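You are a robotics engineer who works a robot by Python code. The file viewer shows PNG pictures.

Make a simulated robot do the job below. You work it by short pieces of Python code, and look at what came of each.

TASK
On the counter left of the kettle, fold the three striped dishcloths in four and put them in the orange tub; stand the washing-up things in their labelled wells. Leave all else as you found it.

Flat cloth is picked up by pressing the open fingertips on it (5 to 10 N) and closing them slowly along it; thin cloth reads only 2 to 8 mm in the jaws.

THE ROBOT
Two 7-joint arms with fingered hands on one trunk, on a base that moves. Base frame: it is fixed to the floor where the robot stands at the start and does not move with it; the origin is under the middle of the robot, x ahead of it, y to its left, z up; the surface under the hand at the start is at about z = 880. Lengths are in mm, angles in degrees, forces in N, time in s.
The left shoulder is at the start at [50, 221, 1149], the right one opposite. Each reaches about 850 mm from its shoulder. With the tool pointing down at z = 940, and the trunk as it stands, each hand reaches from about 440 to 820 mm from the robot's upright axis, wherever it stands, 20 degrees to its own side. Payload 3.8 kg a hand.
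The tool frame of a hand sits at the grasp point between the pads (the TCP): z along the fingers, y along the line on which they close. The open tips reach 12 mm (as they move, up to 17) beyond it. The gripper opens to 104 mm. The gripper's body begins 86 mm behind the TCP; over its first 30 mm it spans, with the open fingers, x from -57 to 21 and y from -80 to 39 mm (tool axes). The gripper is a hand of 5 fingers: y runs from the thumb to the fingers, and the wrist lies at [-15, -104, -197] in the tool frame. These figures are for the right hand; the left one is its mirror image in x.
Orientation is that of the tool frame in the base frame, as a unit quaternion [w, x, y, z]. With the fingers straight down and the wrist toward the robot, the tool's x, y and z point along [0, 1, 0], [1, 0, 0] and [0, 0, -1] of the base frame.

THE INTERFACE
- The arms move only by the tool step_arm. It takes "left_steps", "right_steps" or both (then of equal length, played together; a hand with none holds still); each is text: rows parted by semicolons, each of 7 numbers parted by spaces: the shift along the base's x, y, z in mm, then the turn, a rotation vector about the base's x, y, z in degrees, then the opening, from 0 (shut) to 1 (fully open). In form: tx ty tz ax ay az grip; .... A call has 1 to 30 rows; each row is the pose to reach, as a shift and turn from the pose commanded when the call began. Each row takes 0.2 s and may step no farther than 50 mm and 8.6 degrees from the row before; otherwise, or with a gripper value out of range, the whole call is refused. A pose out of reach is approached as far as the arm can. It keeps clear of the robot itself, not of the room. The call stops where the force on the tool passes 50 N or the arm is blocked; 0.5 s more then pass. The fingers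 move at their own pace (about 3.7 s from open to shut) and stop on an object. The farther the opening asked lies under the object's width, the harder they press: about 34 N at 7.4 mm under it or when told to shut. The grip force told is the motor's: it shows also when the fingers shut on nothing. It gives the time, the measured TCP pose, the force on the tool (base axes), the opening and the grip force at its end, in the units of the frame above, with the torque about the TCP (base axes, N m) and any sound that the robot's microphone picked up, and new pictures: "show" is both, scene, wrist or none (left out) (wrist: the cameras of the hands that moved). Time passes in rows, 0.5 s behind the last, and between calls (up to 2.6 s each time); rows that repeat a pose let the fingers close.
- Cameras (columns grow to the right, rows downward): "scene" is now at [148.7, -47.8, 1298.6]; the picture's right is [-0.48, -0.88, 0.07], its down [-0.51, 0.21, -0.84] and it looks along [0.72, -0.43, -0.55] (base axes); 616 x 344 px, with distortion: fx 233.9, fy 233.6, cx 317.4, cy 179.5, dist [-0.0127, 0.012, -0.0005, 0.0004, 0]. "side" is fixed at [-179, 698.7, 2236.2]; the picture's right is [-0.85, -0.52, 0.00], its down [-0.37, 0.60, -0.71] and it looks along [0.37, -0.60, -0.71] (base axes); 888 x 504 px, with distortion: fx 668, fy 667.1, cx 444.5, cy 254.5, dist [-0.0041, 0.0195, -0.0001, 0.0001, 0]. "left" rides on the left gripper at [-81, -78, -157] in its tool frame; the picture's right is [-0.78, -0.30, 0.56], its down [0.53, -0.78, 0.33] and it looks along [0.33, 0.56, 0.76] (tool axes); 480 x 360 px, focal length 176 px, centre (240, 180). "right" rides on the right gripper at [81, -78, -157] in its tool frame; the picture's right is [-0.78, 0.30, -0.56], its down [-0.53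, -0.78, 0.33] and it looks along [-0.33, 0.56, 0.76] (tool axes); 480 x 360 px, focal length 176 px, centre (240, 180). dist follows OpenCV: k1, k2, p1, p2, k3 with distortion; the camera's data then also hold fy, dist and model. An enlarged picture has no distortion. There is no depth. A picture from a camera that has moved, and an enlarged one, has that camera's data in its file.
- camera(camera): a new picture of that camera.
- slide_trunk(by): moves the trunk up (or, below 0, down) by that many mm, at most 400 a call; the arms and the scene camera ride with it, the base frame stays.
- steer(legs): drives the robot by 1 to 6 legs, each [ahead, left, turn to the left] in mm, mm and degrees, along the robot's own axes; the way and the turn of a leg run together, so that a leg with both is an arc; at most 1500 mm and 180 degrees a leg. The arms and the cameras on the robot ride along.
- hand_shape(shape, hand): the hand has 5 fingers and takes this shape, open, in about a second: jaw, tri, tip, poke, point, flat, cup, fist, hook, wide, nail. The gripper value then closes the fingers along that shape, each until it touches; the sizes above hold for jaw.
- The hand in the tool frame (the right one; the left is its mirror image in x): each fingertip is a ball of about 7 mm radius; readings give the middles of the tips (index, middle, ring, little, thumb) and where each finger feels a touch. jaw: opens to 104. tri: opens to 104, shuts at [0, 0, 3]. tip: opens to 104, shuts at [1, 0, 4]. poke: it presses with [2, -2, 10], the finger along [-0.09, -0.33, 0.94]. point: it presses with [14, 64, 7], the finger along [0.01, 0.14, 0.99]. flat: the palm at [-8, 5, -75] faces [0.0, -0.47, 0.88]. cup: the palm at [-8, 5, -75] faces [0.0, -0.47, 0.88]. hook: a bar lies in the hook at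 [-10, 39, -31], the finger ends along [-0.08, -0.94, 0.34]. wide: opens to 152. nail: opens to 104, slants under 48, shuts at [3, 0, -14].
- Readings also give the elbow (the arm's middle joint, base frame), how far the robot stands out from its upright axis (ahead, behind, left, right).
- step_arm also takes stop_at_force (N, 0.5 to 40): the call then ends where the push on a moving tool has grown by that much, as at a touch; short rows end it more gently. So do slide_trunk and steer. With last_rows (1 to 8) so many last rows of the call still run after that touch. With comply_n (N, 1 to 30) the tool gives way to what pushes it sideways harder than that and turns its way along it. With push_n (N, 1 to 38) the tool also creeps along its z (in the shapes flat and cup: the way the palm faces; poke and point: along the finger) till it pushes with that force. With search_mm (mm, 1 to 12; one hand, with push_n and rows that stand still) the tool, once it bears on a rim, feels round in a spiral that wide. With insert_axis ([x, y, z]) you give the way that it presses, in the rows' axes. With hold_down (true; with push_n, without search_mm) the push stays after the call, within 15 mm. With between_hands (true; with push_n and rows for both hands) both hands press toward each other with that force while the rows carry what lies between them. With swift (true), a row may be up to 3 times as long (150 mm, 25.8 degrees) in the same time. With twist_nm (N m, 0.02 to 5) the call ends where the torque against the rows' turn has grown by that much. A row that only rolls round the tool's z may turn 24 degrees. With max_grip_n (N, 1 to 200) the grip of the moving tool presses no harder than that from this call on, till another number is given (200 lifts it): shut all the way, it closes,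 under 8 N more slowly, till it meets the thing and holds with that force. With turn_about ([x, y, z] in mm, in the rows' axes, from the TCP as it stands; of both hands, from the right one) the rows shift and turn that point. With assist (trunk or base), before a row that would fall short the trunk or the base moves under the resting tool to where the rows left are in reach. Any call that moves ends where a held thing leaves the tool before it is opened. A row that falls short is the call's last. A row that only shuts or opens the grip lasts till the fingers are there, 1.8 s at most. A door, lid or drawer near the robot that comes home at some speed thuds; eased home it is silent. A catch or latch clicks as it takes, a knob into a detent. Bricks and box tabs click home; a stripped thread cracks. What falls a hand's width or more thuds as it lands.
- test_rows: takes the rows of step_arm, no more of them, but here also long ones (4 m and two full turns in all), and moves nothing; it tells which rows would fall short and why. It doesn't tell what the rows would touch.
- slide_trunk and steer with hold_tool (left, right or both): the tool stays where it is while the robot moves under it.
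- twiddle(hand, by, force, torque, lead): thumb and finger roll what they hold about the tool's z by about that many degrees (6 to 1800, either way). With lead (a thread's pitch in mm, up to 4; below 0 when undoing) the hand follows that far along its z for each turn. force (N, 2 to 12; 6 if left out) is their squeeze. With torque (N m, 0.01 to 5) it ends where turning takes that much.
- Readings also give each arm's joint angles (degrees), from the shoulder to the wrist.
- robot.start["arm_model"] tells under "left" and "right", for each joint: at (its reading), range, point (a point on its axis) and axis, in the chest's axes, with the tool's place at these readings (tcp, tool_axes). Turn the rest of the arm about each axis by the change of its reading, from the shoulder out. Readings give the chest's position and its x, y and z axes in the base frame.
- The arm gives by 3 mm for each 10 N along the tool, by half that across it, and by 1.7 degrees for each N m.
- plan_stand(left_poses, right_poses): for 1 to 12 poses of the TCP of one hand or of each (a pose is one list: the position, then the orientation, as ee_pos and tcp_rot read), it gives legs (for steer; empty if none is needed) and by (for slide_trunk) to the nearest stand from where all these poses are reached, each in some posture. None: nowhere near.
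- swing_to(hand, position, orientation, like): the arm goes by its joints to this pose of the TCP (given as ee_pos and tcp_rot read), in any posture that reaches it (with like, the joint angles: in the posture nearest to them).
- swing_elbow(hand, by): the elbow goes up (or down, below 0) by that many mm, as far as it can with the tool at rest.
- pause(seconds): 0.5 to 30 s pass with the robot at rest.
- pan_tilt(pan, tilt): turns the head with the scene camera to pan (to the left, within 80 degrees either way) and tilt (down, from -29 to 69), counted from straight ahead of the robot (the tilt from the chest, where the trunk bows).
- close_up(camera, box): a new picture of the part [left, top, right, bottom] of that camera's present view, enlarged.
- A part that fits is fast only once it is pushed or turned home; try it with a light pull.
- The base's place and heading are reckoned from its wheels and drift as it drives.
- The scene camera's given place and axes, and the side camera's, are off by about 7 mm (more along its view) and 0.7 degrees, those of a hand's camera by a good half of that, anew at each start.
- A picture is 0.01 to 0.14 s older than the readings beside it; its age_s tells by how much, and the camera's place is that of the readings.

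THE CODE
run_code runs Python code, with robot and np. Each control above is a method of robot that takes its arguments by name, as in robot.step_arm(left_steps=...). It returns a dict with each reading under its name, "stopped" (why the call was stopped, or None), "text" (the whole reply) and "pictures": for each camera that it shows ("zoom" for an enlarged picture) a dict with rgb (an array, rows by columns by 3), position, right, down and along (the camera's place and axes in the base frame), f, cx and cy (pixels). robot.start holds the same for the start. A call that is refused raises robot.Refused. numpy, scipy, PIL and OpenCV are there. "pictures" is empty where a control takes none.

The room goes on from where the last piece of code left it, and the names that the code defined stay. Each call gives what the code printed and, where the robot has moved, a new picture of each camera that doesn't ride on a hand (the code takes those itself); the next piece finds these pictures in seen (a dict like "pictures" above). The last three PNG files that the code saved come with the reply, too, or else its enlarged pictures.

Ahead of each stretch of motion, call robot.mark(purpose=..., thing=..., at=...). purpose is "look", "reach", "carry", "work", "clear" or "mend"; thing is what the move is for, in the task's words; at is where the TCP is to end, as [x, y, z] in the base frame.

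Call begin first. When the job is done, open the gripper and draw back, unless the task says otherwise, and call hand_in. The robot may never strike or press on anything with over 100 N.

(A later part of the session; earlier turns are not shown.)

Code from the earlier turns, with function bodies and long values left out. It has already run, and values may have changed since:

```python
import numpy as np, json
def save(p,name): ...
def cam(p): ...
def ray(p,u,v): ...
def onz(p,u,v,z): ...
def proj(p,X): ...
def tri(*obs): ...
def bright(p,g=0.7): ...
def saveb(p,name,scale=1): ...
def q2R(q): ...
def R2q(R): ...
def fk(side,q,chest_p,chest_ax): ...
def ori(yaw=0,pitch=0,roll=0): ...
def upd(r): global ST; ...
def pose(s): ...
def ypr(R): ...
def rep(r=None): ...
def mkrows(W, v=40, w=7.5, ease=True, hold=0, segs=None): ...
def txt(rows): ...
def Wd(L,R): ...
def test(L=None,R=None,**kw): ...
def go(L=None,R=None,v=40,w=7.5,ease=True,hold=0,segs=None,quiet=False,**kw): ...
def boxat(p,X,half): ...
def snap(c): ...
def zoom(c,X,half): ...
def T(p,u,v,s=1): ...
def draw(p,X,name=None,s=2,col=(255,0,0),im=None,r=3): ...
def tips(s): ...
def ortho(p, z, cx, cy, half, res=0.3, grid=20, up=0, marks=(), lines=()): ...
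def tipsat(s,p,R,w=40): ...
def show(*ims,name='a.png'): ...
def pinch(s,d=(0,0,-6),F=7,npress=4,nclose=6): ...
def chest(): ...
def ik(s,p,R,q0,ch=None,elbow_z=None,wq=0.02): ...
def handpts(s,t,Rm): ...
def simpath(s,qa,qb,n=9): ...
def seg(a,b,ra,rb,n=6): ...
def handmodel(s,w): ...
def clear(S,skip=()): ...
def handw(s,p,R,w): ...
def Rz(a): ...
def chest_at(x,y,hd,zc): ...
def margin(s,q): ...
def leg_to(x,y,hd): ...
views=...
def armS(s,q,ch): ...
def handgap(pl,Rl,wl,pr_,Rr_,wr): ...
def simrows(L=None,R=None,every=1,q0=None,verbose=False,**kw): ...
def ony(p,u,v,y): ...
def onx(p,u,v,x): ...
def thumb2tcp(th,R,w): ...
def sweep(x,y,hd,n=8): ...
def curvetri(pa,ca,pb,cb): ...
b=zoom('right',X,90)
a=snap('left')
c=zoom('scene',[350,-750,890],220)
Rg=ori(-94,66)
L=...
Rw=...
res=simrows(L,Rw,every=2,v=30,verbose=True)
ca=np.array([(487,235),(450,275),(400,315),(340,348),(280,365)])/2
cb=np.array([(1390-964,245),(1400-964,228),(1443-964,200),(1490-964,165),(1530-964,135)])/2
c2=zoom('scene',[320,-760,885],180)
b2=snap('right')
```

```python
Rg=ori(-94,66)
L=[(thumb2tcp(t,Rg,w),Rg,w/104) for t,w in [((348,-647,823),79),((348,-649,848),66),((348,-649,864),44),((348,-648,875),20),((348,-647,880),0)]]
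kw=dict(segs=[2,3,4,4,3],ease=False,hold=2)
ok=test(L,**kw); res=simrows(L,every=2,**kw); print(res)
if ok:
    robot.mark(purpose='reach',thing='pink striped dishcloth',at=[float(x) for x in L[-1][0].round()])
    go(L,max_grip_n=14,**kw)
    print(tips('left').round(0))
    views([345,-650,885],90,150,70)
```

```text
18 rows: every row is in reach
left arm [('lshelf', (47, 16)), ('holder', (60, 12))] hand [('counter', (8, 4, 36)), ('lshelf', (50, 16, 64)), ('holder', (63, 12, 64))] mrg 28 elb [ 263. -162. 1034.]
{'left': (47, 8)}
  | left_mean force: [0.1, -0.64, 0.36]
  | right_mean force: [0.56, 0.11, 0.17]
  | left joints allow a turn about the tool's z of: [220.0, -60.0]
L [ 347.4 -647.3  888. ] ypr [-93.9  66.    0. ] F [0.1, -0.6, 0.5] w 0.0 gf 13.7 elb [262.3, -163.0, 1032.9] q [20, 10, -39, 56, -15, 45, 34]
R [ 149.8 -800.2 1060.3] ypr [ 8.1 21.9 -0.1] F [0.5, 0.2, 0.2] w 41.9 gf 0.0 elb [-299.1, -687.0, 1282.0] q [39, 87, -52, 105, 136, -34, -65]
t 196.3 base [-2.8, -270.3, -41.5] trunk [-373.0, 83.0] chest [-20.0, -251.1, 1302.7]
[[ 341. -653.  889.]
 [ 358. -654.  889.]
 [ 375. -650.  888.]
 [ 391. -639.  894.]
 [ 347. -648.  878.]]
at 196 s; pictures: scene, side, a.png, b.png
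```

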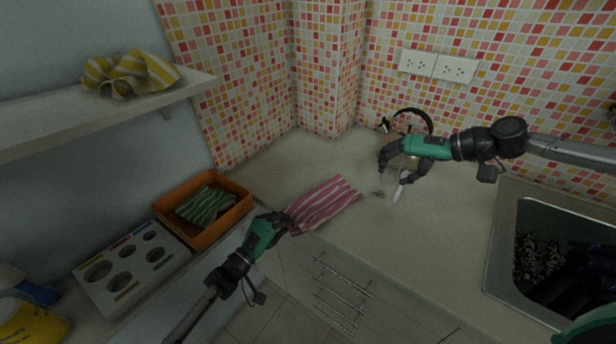

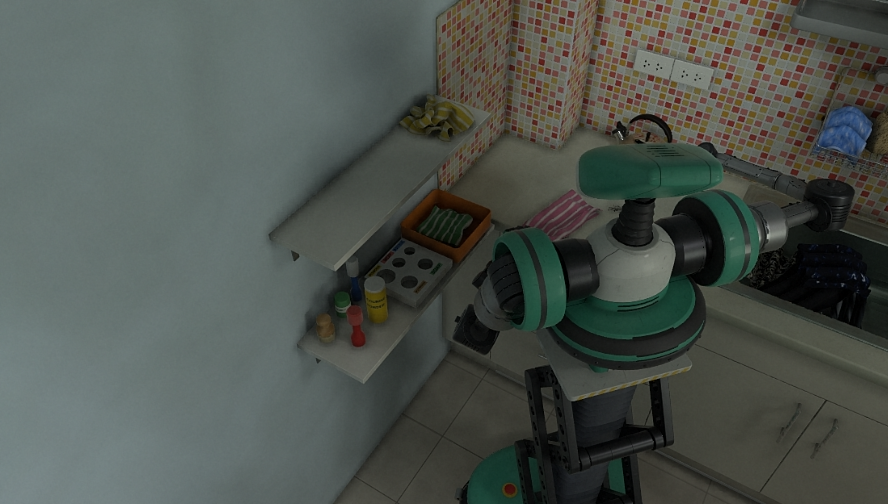

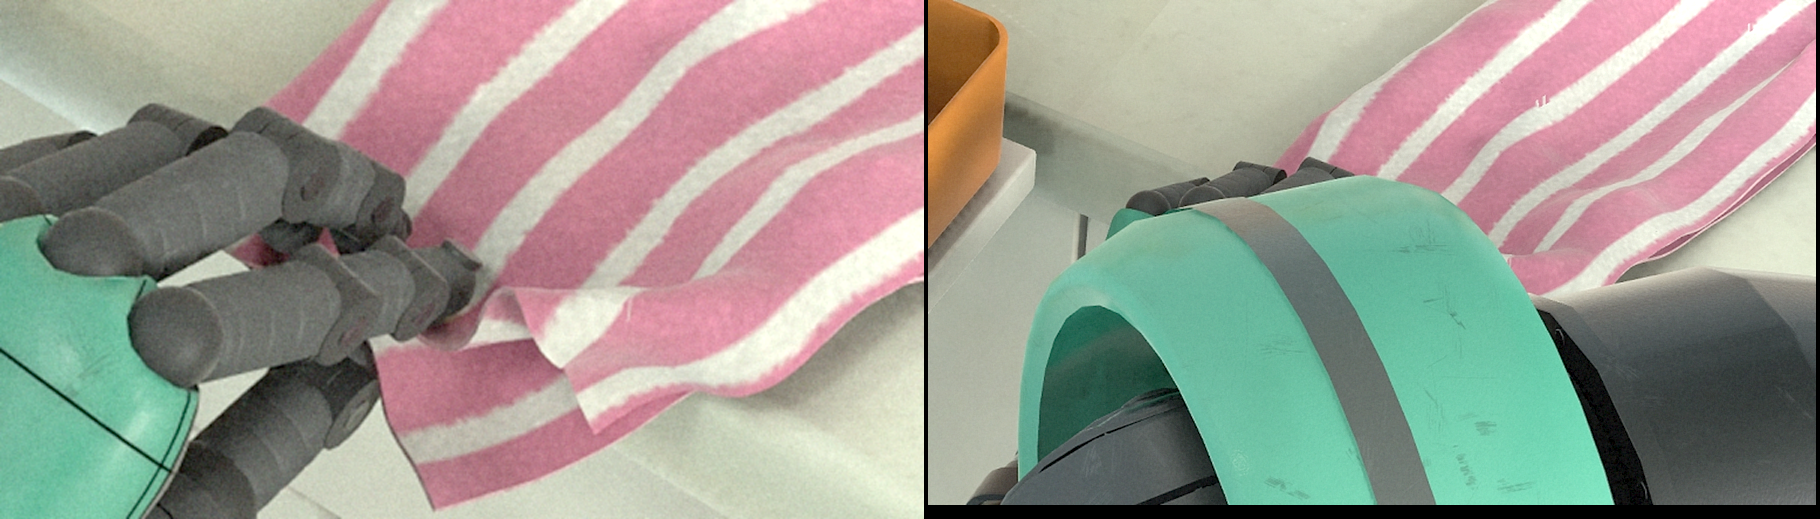

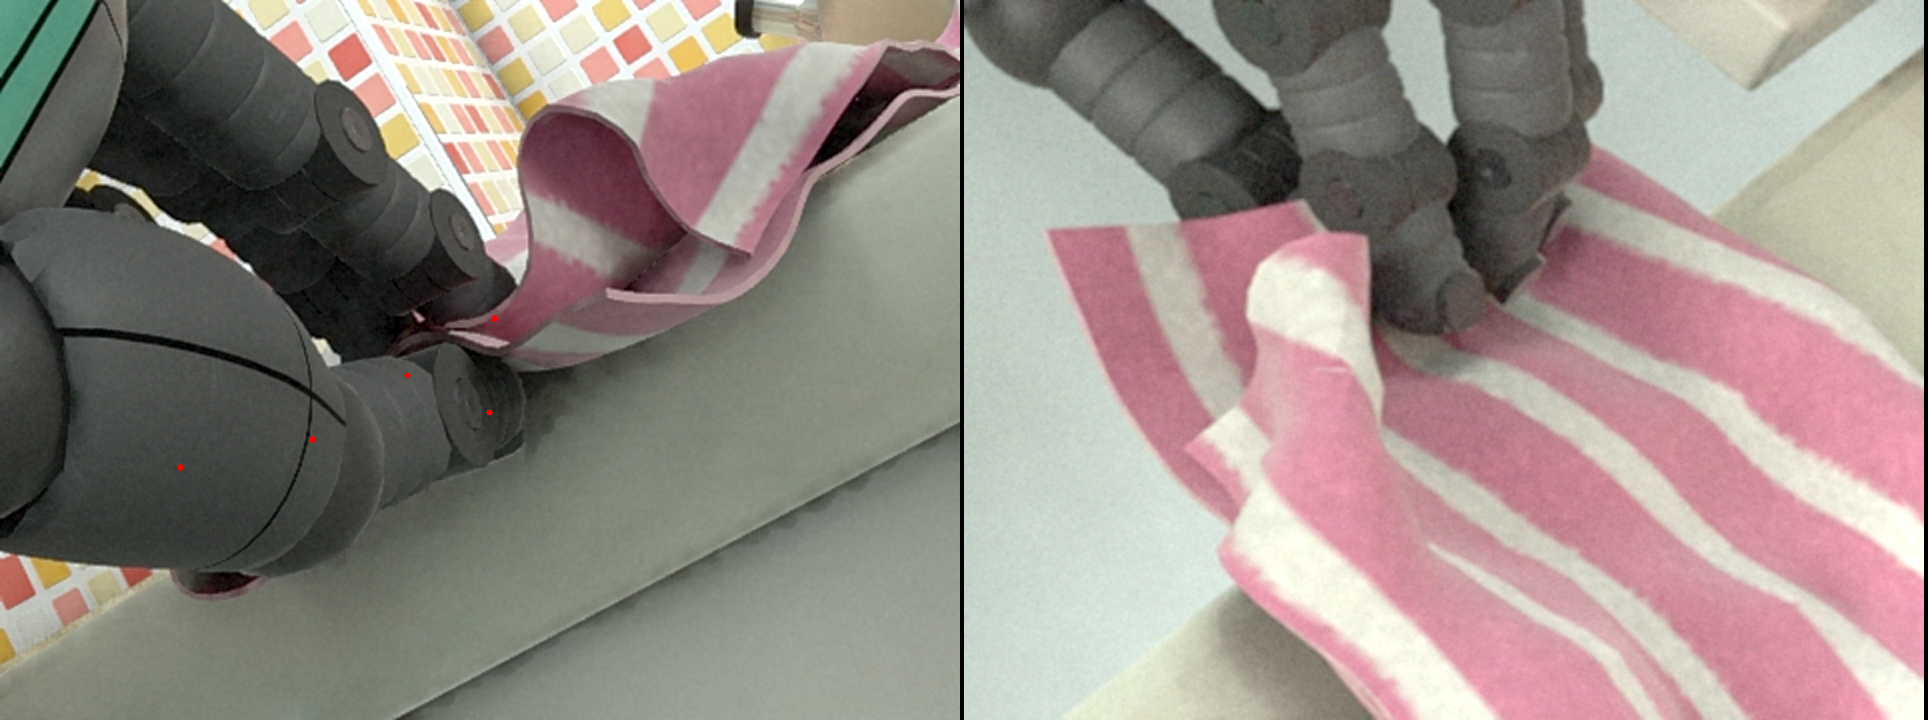

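```python
L=[((345,-612,922),ori(-94,60),None),((336,-560,955),ori(-94,54),None),((328,-600,1000),ori(-96,32),None),((322,-655,990),ori(-99,12),None)]
kw=dict(v=22,w=6)
ok=test(L,**kw); res=simrows(L,every=2,verbose=True,**kw); print(res)
```

```text
14 rows: every row is in reach
0 [ 347. -641.  895.] [ 18.  13. -40.  61. -16.  41.  35.] [ 265. -147. 1032.] 0
2 [ 345. -613.  921.] [ 14.  23. -42.  79. -16.  29.  41.] [ 282.  -95. 1037.] 0
4 [ 339. -570.  944.] [ 10.  34. -42.  95. -15.  20.  45.] [ 297.  -41. 1054.] 0
6 [ 334. -565.  969.] [ 17.  43. -51. 105. -13.   7.  51.] [ 337.  -28. 1086.] 0
8 [ 329. -590.  997.] [ 50.  48. -79. 110.   8. -10.  51.] [ 412.  -72. 1164.] 0
10 [ 326. -617. 1000.] [ 74.  41. -99. 105.  33. -17.  44.] [ 439. -136. 1229.] 0
12 [ 323. -647.  993.] [  86.   29. -108.   95.   60.  -21.   29.] [ 434. -199. 1270.] 0
13 [ 322. -655.  990.] [  88.   26. -109.   92.   67.  -22.   24.] [ 429. -216. 1277.] 0
left arm [('ushelf', (9, 10)), ('lshelf', (49, 0))] hand [('counter', (17, 0, 36)), ('lshelf', (52, 0, 64)), ('holder', (64, 0, 64))] mrg 34 elb [ 429. -216. 1277.]
{'left': (9, 17)}
at 196 s; pictures: scene, side
```

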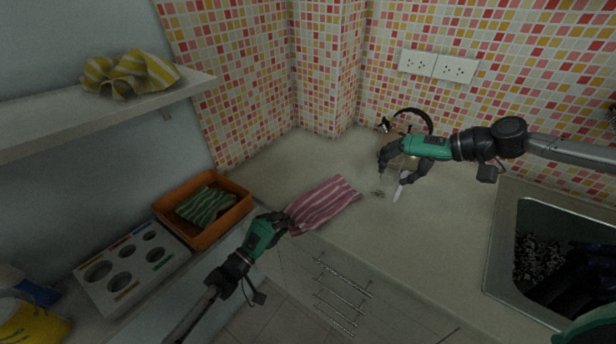

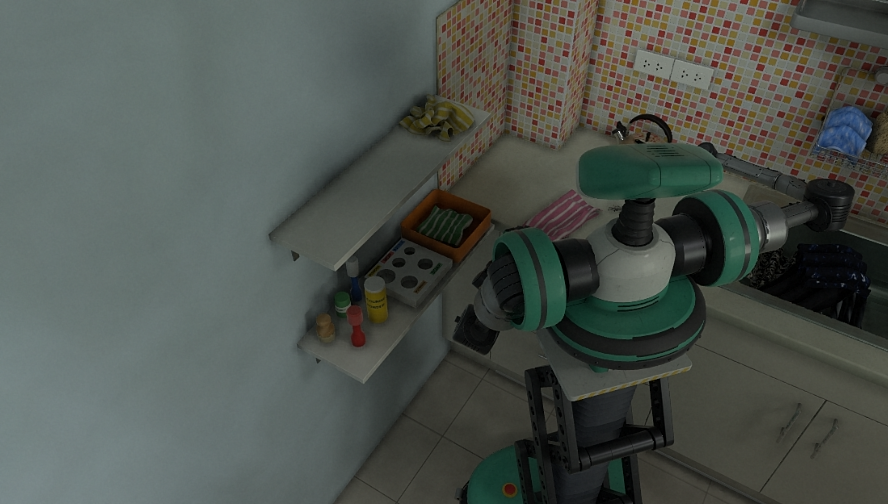

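```python
for y1,y2,y3,p1,p2,p3 in [(-90,-90,-92,58,50,32),(-86,-84,-86,56,44,24),(-84,-80,-80,54,38,18),(-92,-92,-94,60,56,42)]:
    L=[((345,-612,920),ori((y1-94)/2,62),None),((336,-560,950),ori(y1,p1),None),((330,-600,992),ori(y2,p2),None),((325,-655,995),ori(y3,p3),None),((320,-700,972),ori(y3-7,10),None),((315,-735,915),ori(-103,-3),None)]
    print(y1,y2,y3,p1,p2,p3); res=simrows(L,every=2,verbose=True,**kw)
```

```text
-90 -90 -92 58 50 32
0 [ 347. -640.  895.] [ 18.  12. -39.  61. -15.  41.  35.] [ 263. -147. 1031.] 0
2 [ 345. -611.  921.] [ 11.  21. -39.  79. -15.  30.  38.] [ 268.  -94. 1031.] 0
4 [ 338. -566.  942.] [  4.  30. -37.  95. -15.  22.  39.] [ 267.  -37. 1041.] 0
6 [ 333. -574.  975.] [  8.  35. -42. 104. -13.   9.  44.] [ 297.  -32. 1057.] 0
8 [ 329. -612.  993.] [ 26.  38. -57. 105.  -5.  -6.  46.] [ 350.  -69. 1086.] 0
10 [ 326. -650.  995.] [ 50.  36. -76. 101.  17. -19.  41.] [ 401. -131. 1142.] 0
12 [ 323. -676.  990.] [ 67.  29. -88.  92.  44. -25.  28.] [ 416. -189. 1191.] 0
14 [ 320. -698.  974.] [ 71.  19. -89.  79.  67. -34.   7.] [ 401. -240. 1204.] 0
16 [ 317. -721.  944.] [ 71.   6. -87.  60.  77. -42.  -7.] [ 364. -292. 1201.] 0
18 [ 315. -735.  915.] [ 69.  -5. -86.  43.  81. -45. -18.] [ 323. -328. 1196.] 0
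18 [ 315. -735.  915.] [ 69.  -5. -86.  43.  81. -45. -18.] [ 323. -328. 1196.] 0
left arm [('ushelf', (44, 12)), ('lshelf', (51, 0))] hand [('counter', (18, 0, 36)), ('lshelf', (54, 0, 64)), ('holder', (66, 0, 64))] mrg 18 elb [ 323. -328. 1196.]
-86 -84 -86 56 44 24
0 [ 347. -640.  895.] [ 17.  12. -39.  62. -15.  41.  34.] [ 261. -146. 1030.] 0
2 [ 345. -610.  921.] [ 10.  20. -38.  81. -15.  28.  36.] [ 259.  -92. 1028.] 0
4 [ 338. -565.  942.] [  1.  28. -35.  98. -15.  17.  37.] [ 254.  -34. 1037.] 0
6 [ 333. -576.  975.] [  7.  34. -42. 109. -11.  -2.  40.] [ 289.  -31. 1053.] 0
8 [ 329. -612.  993.] [ 24.  35. -54. 110.   3. -21.  37.] [ 341.  -76. 1077.] 0
10 [ 326. -645.  995.] [ 40.  30. -62. 104.  22. -36.  29.] [ 371. -134. 1104.] 0
12 [ 322. -680.  987.] [ 51.  21. -66.  91.  39. -45.  17.] [ 376. -198. 1129.] 0
14 [ 319. -710.  961.] [ 57.  10. -67.  73.  52. -50.   1.] [ 357. -258. 1147.] 0
16 [ 316. -731.  926.] [ 60.  -3. -67.  50.  61. -52. -16.] [ 321. -310. 1162.] 0
17 [ 315. -735.  915.] [ 61.  -7. -67.  43.  63. -52. -21.] [ 307. -324. 1168.] 0
left arm [('lshelf', (52, 0)), ('holder', (64, 0))] hand [('counter', (18, 0, 36)), ('lshelf', (56, 0, 64)), ('holder', (67, 0, 64))] mrg 16 elb [ 307. -324. 1168.]
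-84 -80 -80 54 38 18
0 [ 347. -640.  895.] [ 17.  12. -39.  62. -15.  41.  34.] [ 260. -146. 1030.] 0
2 [ 345. -610.  922.] [  9.  20. -37.  82. -15.  27.  35.] [ 254.  -90. 1026.] 0
4 [ 338. -564.  943.] [ -0.  28. -35. 100. -15.  13.  36.] [ 251.  -31. 1036.] 0
6 [ 333. -576.  976.] [  7.  34. -42. 112.  -8. -11.  37.] [ 289.  -34. 1052.] 0
8 [ 329. -612.  993.] [ 24.  31. -51. 112.   8. -34.  31.] [ 331.  -90. 1068.] 0
10 [ 326. -645.  995.] [ 36.  23. -55. 104.  20. -50.  25.] [ 347. -156. 1084.] 0
12 [ 322. -686.  983.] [ 45.  14. -57.  89.  31. -54.  17.] [ 345. -215. 1103.] 0
14 [ 318. -716.  955.] [ 51.   5. -59.  71.  43. -54.   1.] [ 332. -264. 1124.] 0
16 [ 315. -733.  924.] [ 56.  -5. -58.  50.  52. -55. -18.] [ 306. -311. 1148.] 0
17 [ 315. -735.  915.] [ 57.  -8. -58.  43.  54. -55. -24.] [ 296. -325. 1157.] 0
left arm [('lshelf', (53, 0)), ('holder', (65, 0))] hand [('counter', (18, 0, 36)), ('lshelf', (56, 0, 64)), ('holder', (68, 0, 64))] mrg 15 elb [ 296. -325. 1157.]
-92 -92 -94 60 56 42
0 [ 347. -640.  895.] [ 18.  13. -39.  61. -16.  41.  35.] [ 264. -147. 1032.] 0
2 [ 345. -610.  921.] [ 12.  22. -40.  79. -15.  31.  39.] [ 272.  -95. 1033.] 0
4 [ 338. -565.  942.] [  5.  30. -37.  93. -14.  25.  40.] [ 271.  -40. 1042.] 0
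6 [ 333. -575.  975.] [  7.  33. -40. 101. -14.  16.  44.] [ 289.  -36. 1052.] 0
8 [ 328. -616.  993.] [ 20.  34. -51. 101. -12.   5.  48.] [ 328.  -70. 1068.] 0
10 [ 325. -658.  995.] [ 47.  35. -75.  97.   4.  -9.  51.] [ 394. -129. 1131.] 0
12 [ 323. -676.  991.] [ 72.  30. -97.  93.  26. -13.  49.] [ 425. -185. 1211.] 0
14 [ 321. -690.  980.] [  97.   15. -126.   84.   48.   -6.   56.] [ 407. -263. 1315.] 0
16 [ 319. -708.  963.] [  84.   11. -108.   70.   90.  -27.    0.] [ 392. -280. 1259.] 0
18 [ 316. -729.  926.] [  78.   -1. -104.   50.   97.  -36.  -14.] [ 346. -323. 1231.] 0
19 [ 315. -735.  915.] [  76.   -5. -103.   43.   99.  -39.  -18.] [ 328. -336. 1223.] 0
left arm [('ushelf', (28, 12)), ('lshelf', (50, 0))] hand [('counter', (18, 0, 36)), ('lshelf', (53, 0, 64)), ('holder', (65, 0, 64))] mrg 18 elb [ 328. -336. 1223.]
at 196 s; pictures: none, as the robot has not moved
```

```python
L=[((345,-612,920),ori(-90,62),None),((336,-560,950),ori(-86,55),None),((330,-598,994),ori(-84,42),None),((325,-650,998),ori(-86,22),None)]
kw=dict(v=18,w=6)
ok=test(L,**kw); res=simrows(L,every=2,**kw); print(res)
if ok and min(res['left'])>15:
    robot.mark(purpose='work',thing='pink striped dishcloth',at=[325,-650,998])
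    go(L,**kw)
    views([320,-690,920],150,150,130)
    show(ortho(a,886,320,-720,130,res=0.45),ortho(b,886,320,-720,130,res=0.45),ortho(c,886,320,-720,130,res=0.45),name='c.png')
```

```text
14 rows: every row is in reach
left arm [('lshelf', (52, 0)), ('holder', (64, 0))] hand [('counter', (16, 0, 36)), ('lshelf', (55, 0, 64)), ('holder', (67, 0, 64))] mrg 33 elb [ 380. -154. 1118.]
{'left': (52, 16)}
  | left joints allow a turn about the tool's z of: [20.0, -120.0]
L [ 324.6 -650.1  998.1] ypr [-85.8  22.   -0. ] F [-0.3, -0.1, 0.0] w 0.0 gf 13.7 elb [400.1, -157.1, 1146.1] q [53, 31, -73, 102, 28, -39, 35]
R [ 149.8 -800.3 1060.2] ypr [ 8.1 21.9 -0.1] F [0.7, 0.1, 0.2] w 41.9 gf 0.0 elb [-299.1, -687.0, 1282.0] q [39, 87, -52, 105, 136, -34, -65]
t 199.8 base [-2.8, -270.3, -41.5] trunk [-373.0, 83.0] chest [-20.1, -251.2, 1303.1]
at 200 s; pictures: scene, side, a.png, b.png, c.png
```

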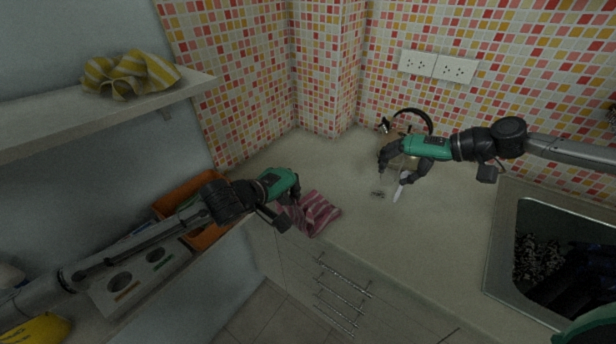

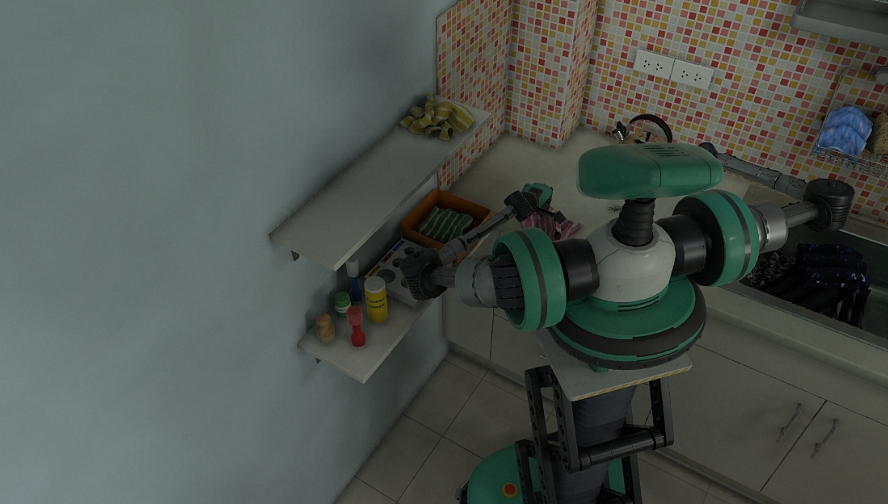

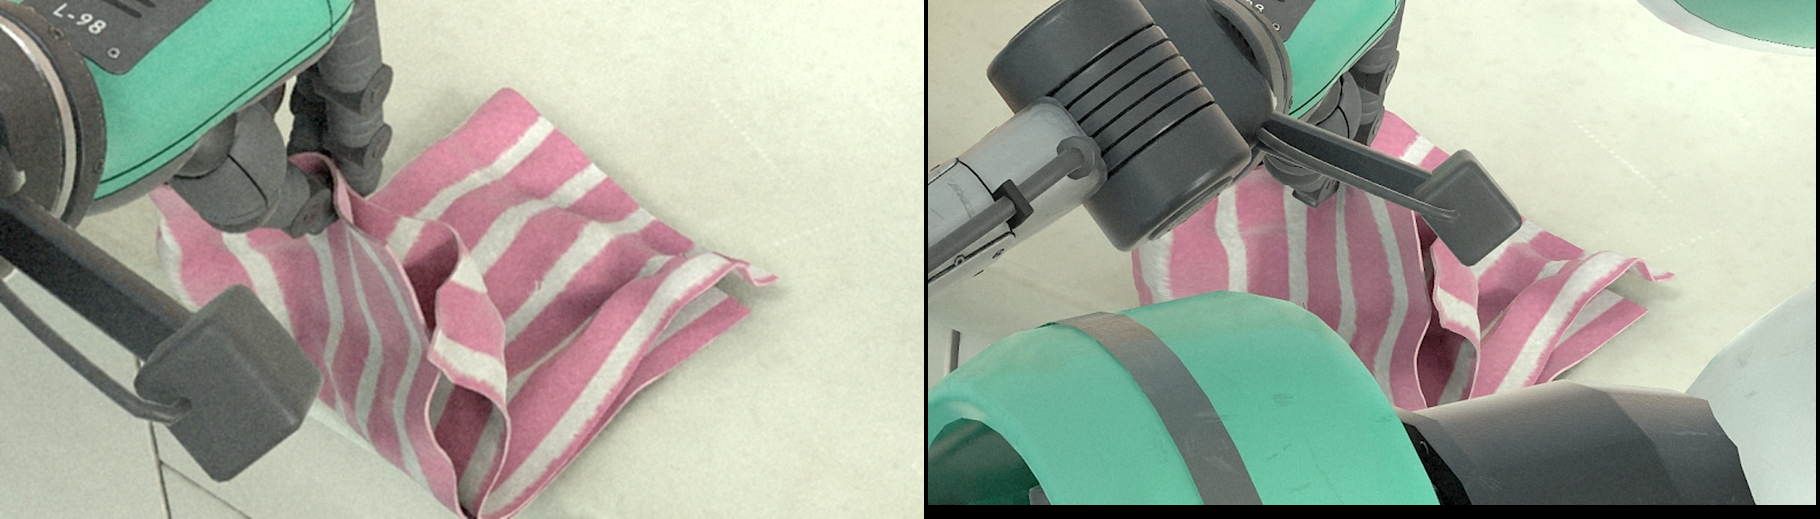

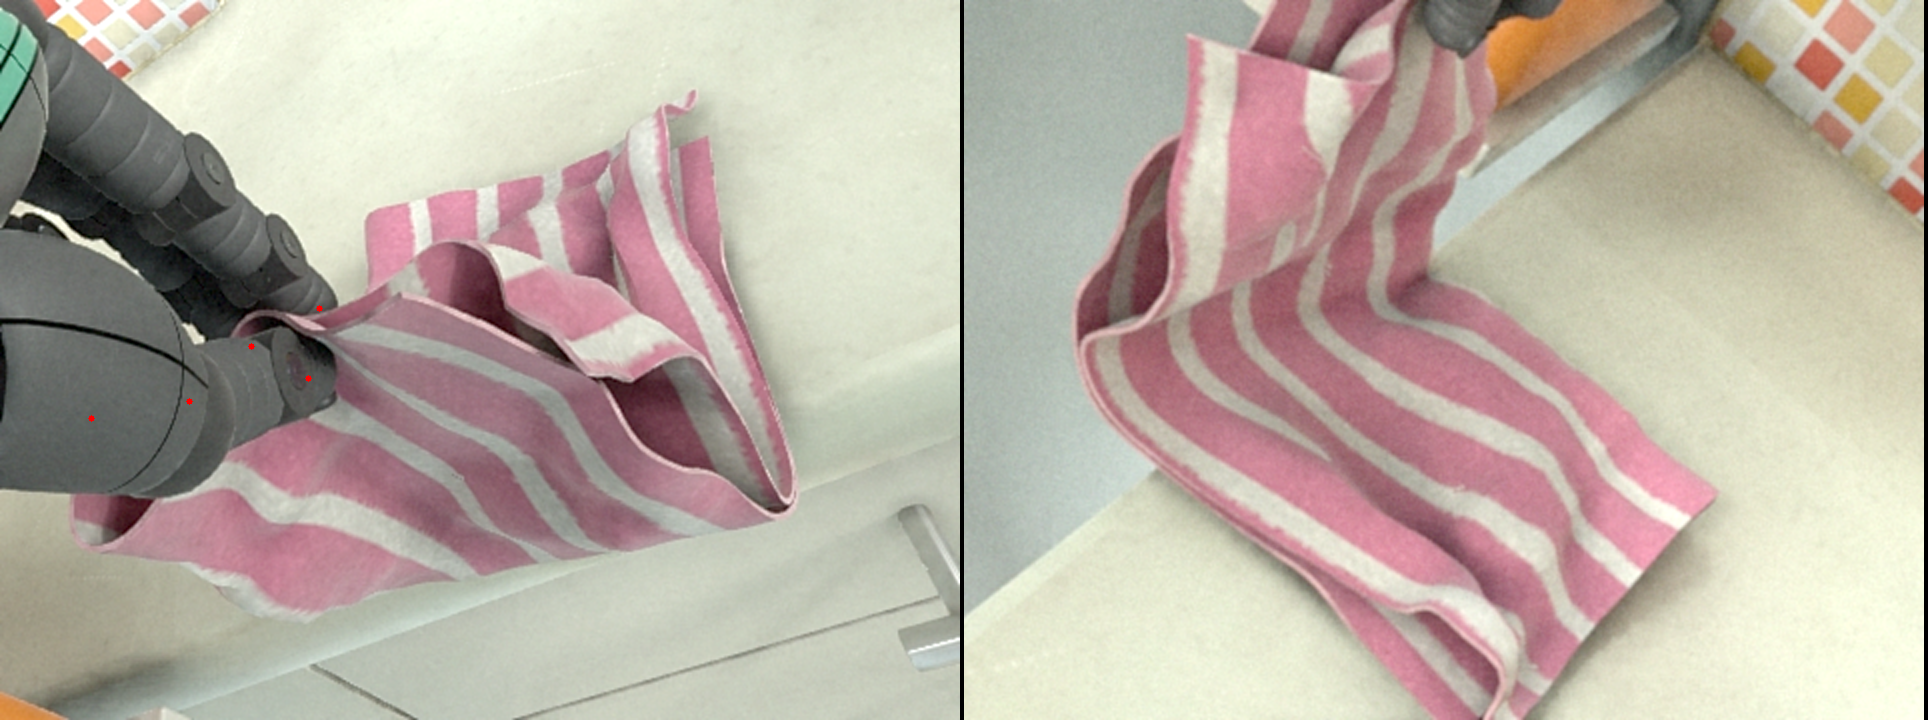

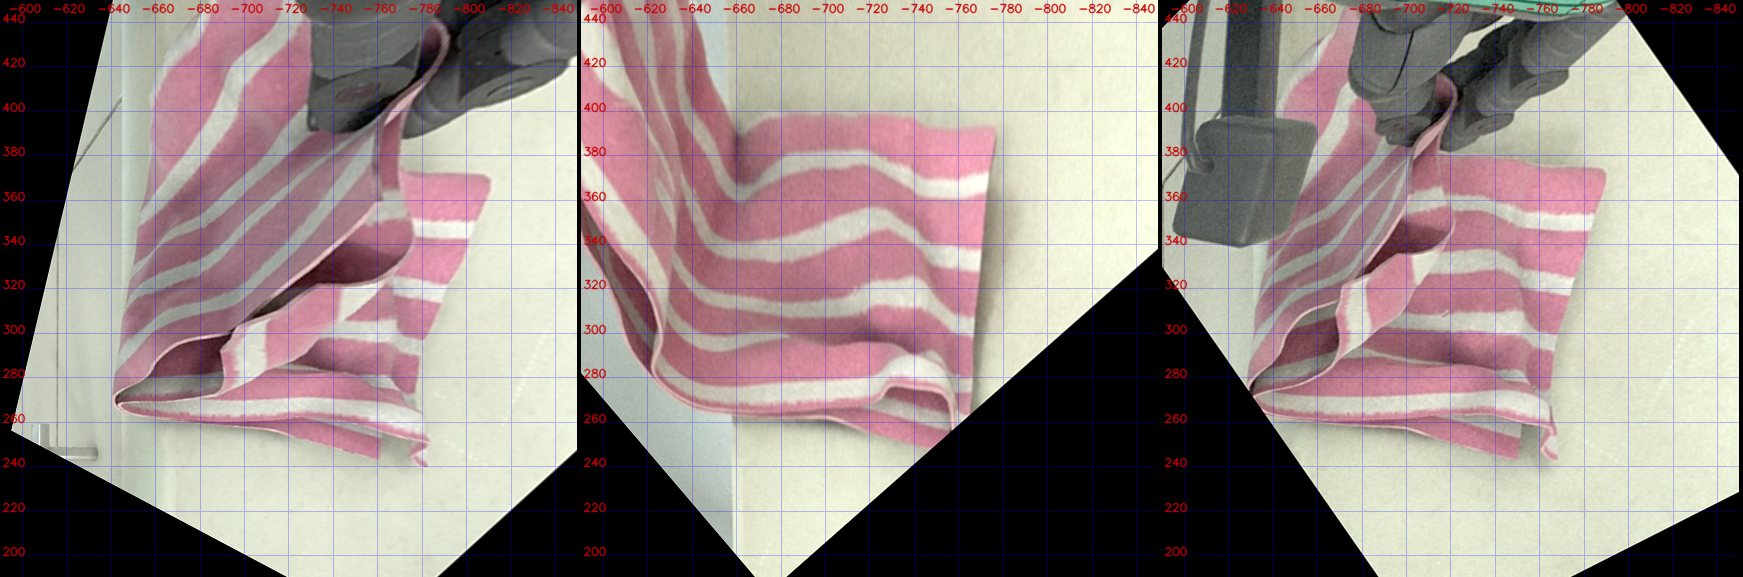

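```python
L=[((318,-692,982),ori(-91,11),None),((311,-720,952),ori(-98,3),None),((308,-730,917),ori(-102,0),None)]
kw=dict(v=13,w=5)
ok=test(L,**kw); res=simrows(L,every=2,verbose=True,**kw); print(res)
if ok and min(res['left'])>15:
    robot.mark(purpose='work',thing='pink striped dishcloth',at=[308,-730,917])
    go(L,**kw)
    views([315,-715,895],120,150,110)
    show(ortho(a,890,320,-720,130,res=0.45),ortho(b,890,320,-720,130,res=0.45),ortho(c,890,320,-720,130,res=0.45),name='c.png')
```

```text
11 rows: every row is in reach
0 [ 324. -656.  997.] [ 55.  30. -74. 100.  31. -40.  34.] [ 400. -167. 1150.] 0
2 [ 320. -679.  989.] [ 60.  23. -76.  91.  42. -42.  26.] [ 397. -205. 1163.] 0
4 [ 316. -700.  976.] [ 63.  16. -78.  80.  52. -44.  15.] [ 385. -242. 1173.] 0
6 [ 312. -717.  957.] [ 64.   8. -78.  68.  61. -46.   2.] [ 364. -276. 1177.] 0
8 [ 309. -727.  934.] [ 64.   3. -77.  57.  66. -47.  -8.] [ 343. -298. 1175.] 0
10 [ 308. -730.  917.] [ 63.  -0. -77.  52.  69. -46. -13.] [ 332. -307. 1172.] 0
10 [ 308. -730.  917.] [ 63.  -0. -77.  52.  69. -46. -13.] [ 332. -307. 1172.] 0
left arm [('ushelf', (75, 2)), ('powder', (130, 0))] hand [('counter', (27, 10, 9)), ('handles', (118, 10, 36)), ('tubF', (130, 0, 27))] mrg 23 elb [ 332. -307. 1172.]
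{'left': (75, 27)}
  | left joints allow a turn about the tool's z of: [20.0, -80.0]
L [ 308.6 -729.6  916.7] ypr [-102.1   -0.1   -0.1] F [0.0, 0.1, -0.1] w 0.0 gf 13.9 elb [335.0, -308.0, 1176.9] q [65, 0, -80, 52, 71, -45, -13]
R [ 149.8 -800.3 1060.3] ypr [ 8.1 21.9 -0.1] F [0.5, 0.0, 0.1] w 41.9 gf 0.0 elb [-299.1, -687.0, 1282.0] q [39, 87, -52, 105, 136, -34, -65]
t 202.3 base [-2.8, -270.3, -41.5] trunk [-373.0, 83.0] chest [-20.0, -251.2, 1303.2]
at 202 s; pictures: scene, side, a.png, b.png, c.png
```

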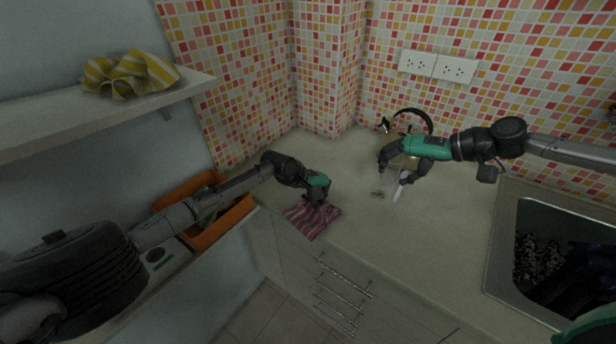

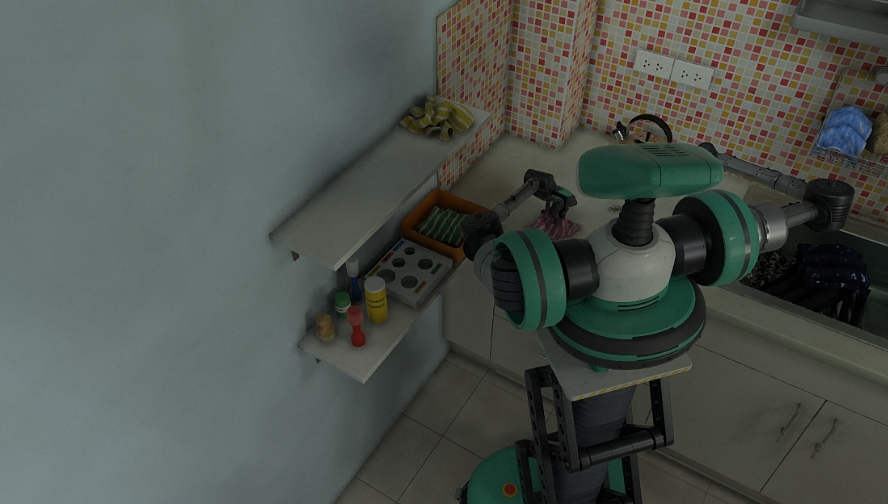

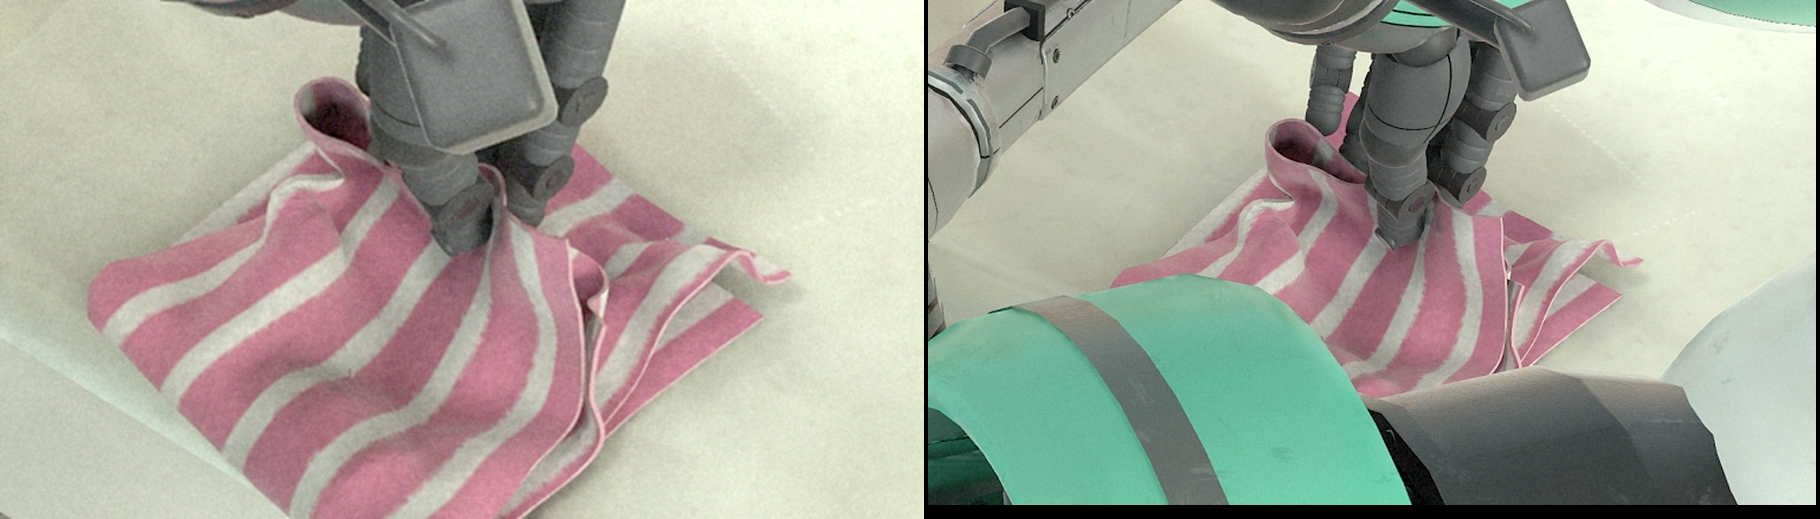

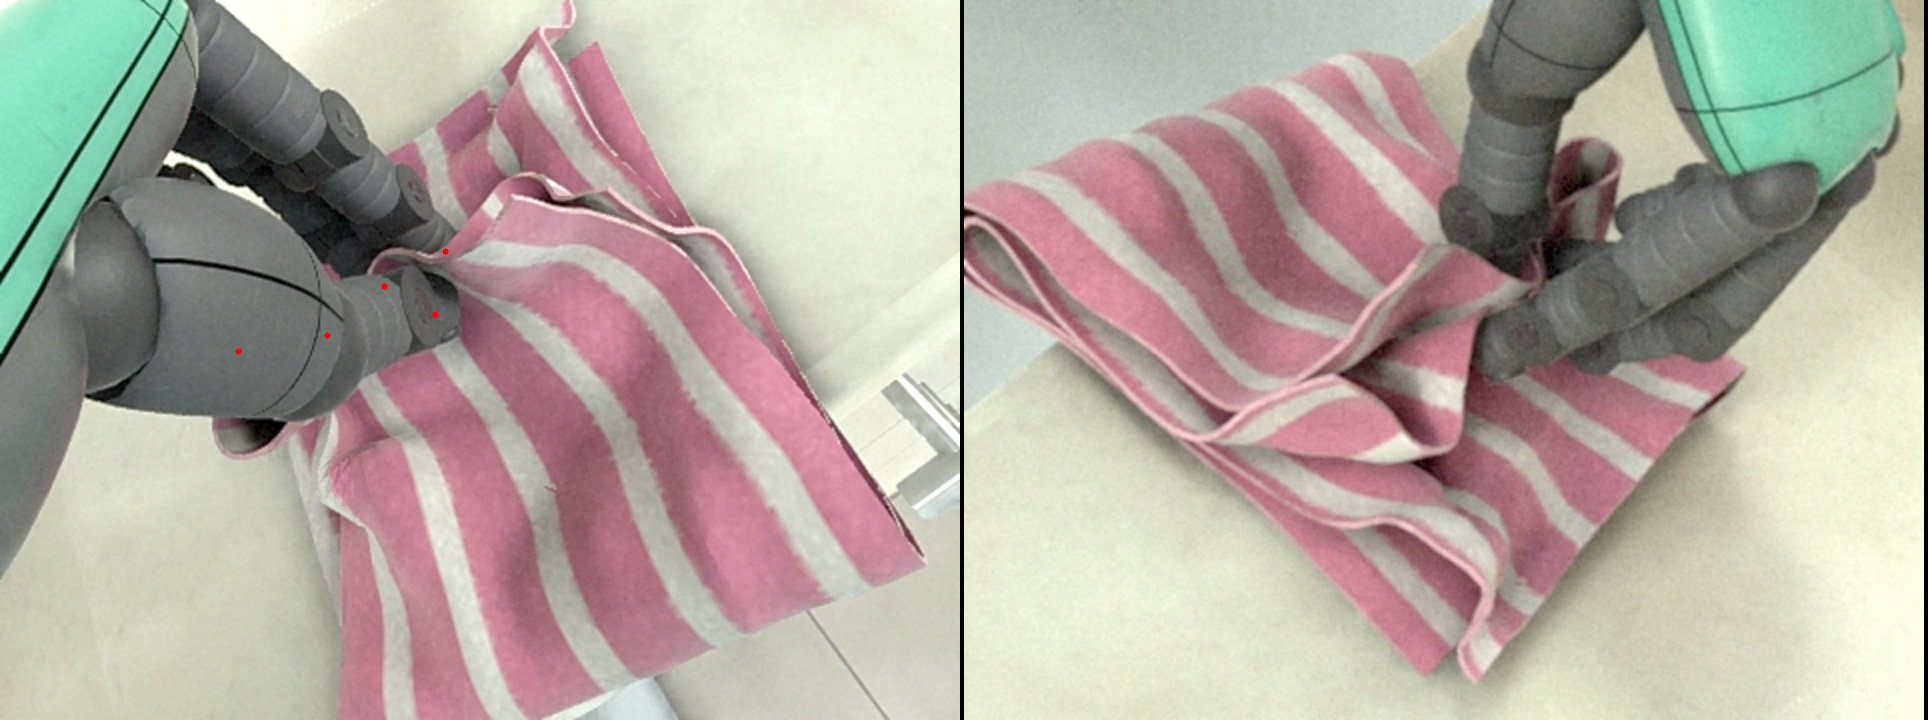

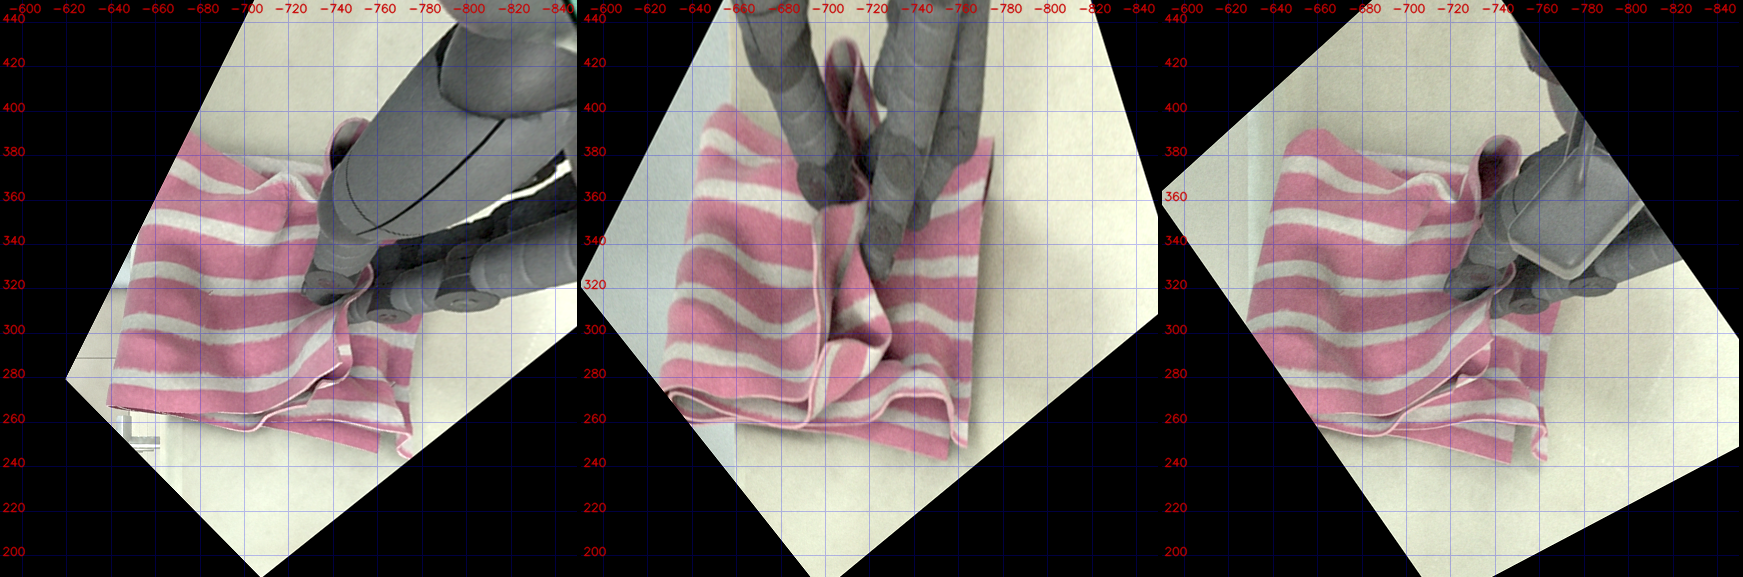

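```python
Rr0=ori(-102,0)
L=[(thumb2tcp((309,-727,911),Rr0,16),Rr0,0.16),(thumb2tcp((308,-732,910),ori(-102,6),40),ori(-102,6),0.40)]
kw=dict(segs=[4,5],ease=False)
ok=test(L,**kw); print([l[0].round(0) for l in L])
robot.mark(purpose='clear',thing='pink striped dishcloth',at=[float(x) for x in L[-1][0].round()])
go(L,**kw); print(tips('left').round(0))
views([315,-715,895],120,150,110)
show(ortho(a,890,320,-720,130,res=0.45),ortho(b,890,320,-720,130,res=0.45),ortho(c,890,320,-720,130,res=0.45),name='c.png')
```

```text
9 rows: every row is in reach
[array([ 306., -742.,  915.]), array([ 302., -758.,  917.])]
  | left joints allow a turn about the tool's z of: [10.0, 0.0]
L [ 302.8 -758.2  917.3] ypr [-102.1    6.1    0.1] F [-0.1, 0.3, -0.1] w 41.3 gf 0.0 elb [321.9, -319.0, 1177.9] q [65, -3, -81, 46, 76, -37, -18]
R [ 149.8 -800.4 1060.2] ypr [ 8.1 21.9 -0.1] F [0.6, -0.1, 0.2] w 41.9 gf 0.0 elb [-299.1, -687.0, 1282.0] q [39, 87, -52, 105, 136, -34, -65]
t 204.7 base [-2.8, -270.3, -41.5] trunk [-373.0, 83.0] chest [-20.0, -251.1, 1303.4]
[[ 291. -785.  916.]
 [ 308. -787.  917.]
 [ 324. -792.  920.]
 [ 339. -795.  932.]
 [ 309. -731.  912.]]
at 205 s; pictures: scene, side, a.png, b.png, c.png
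```

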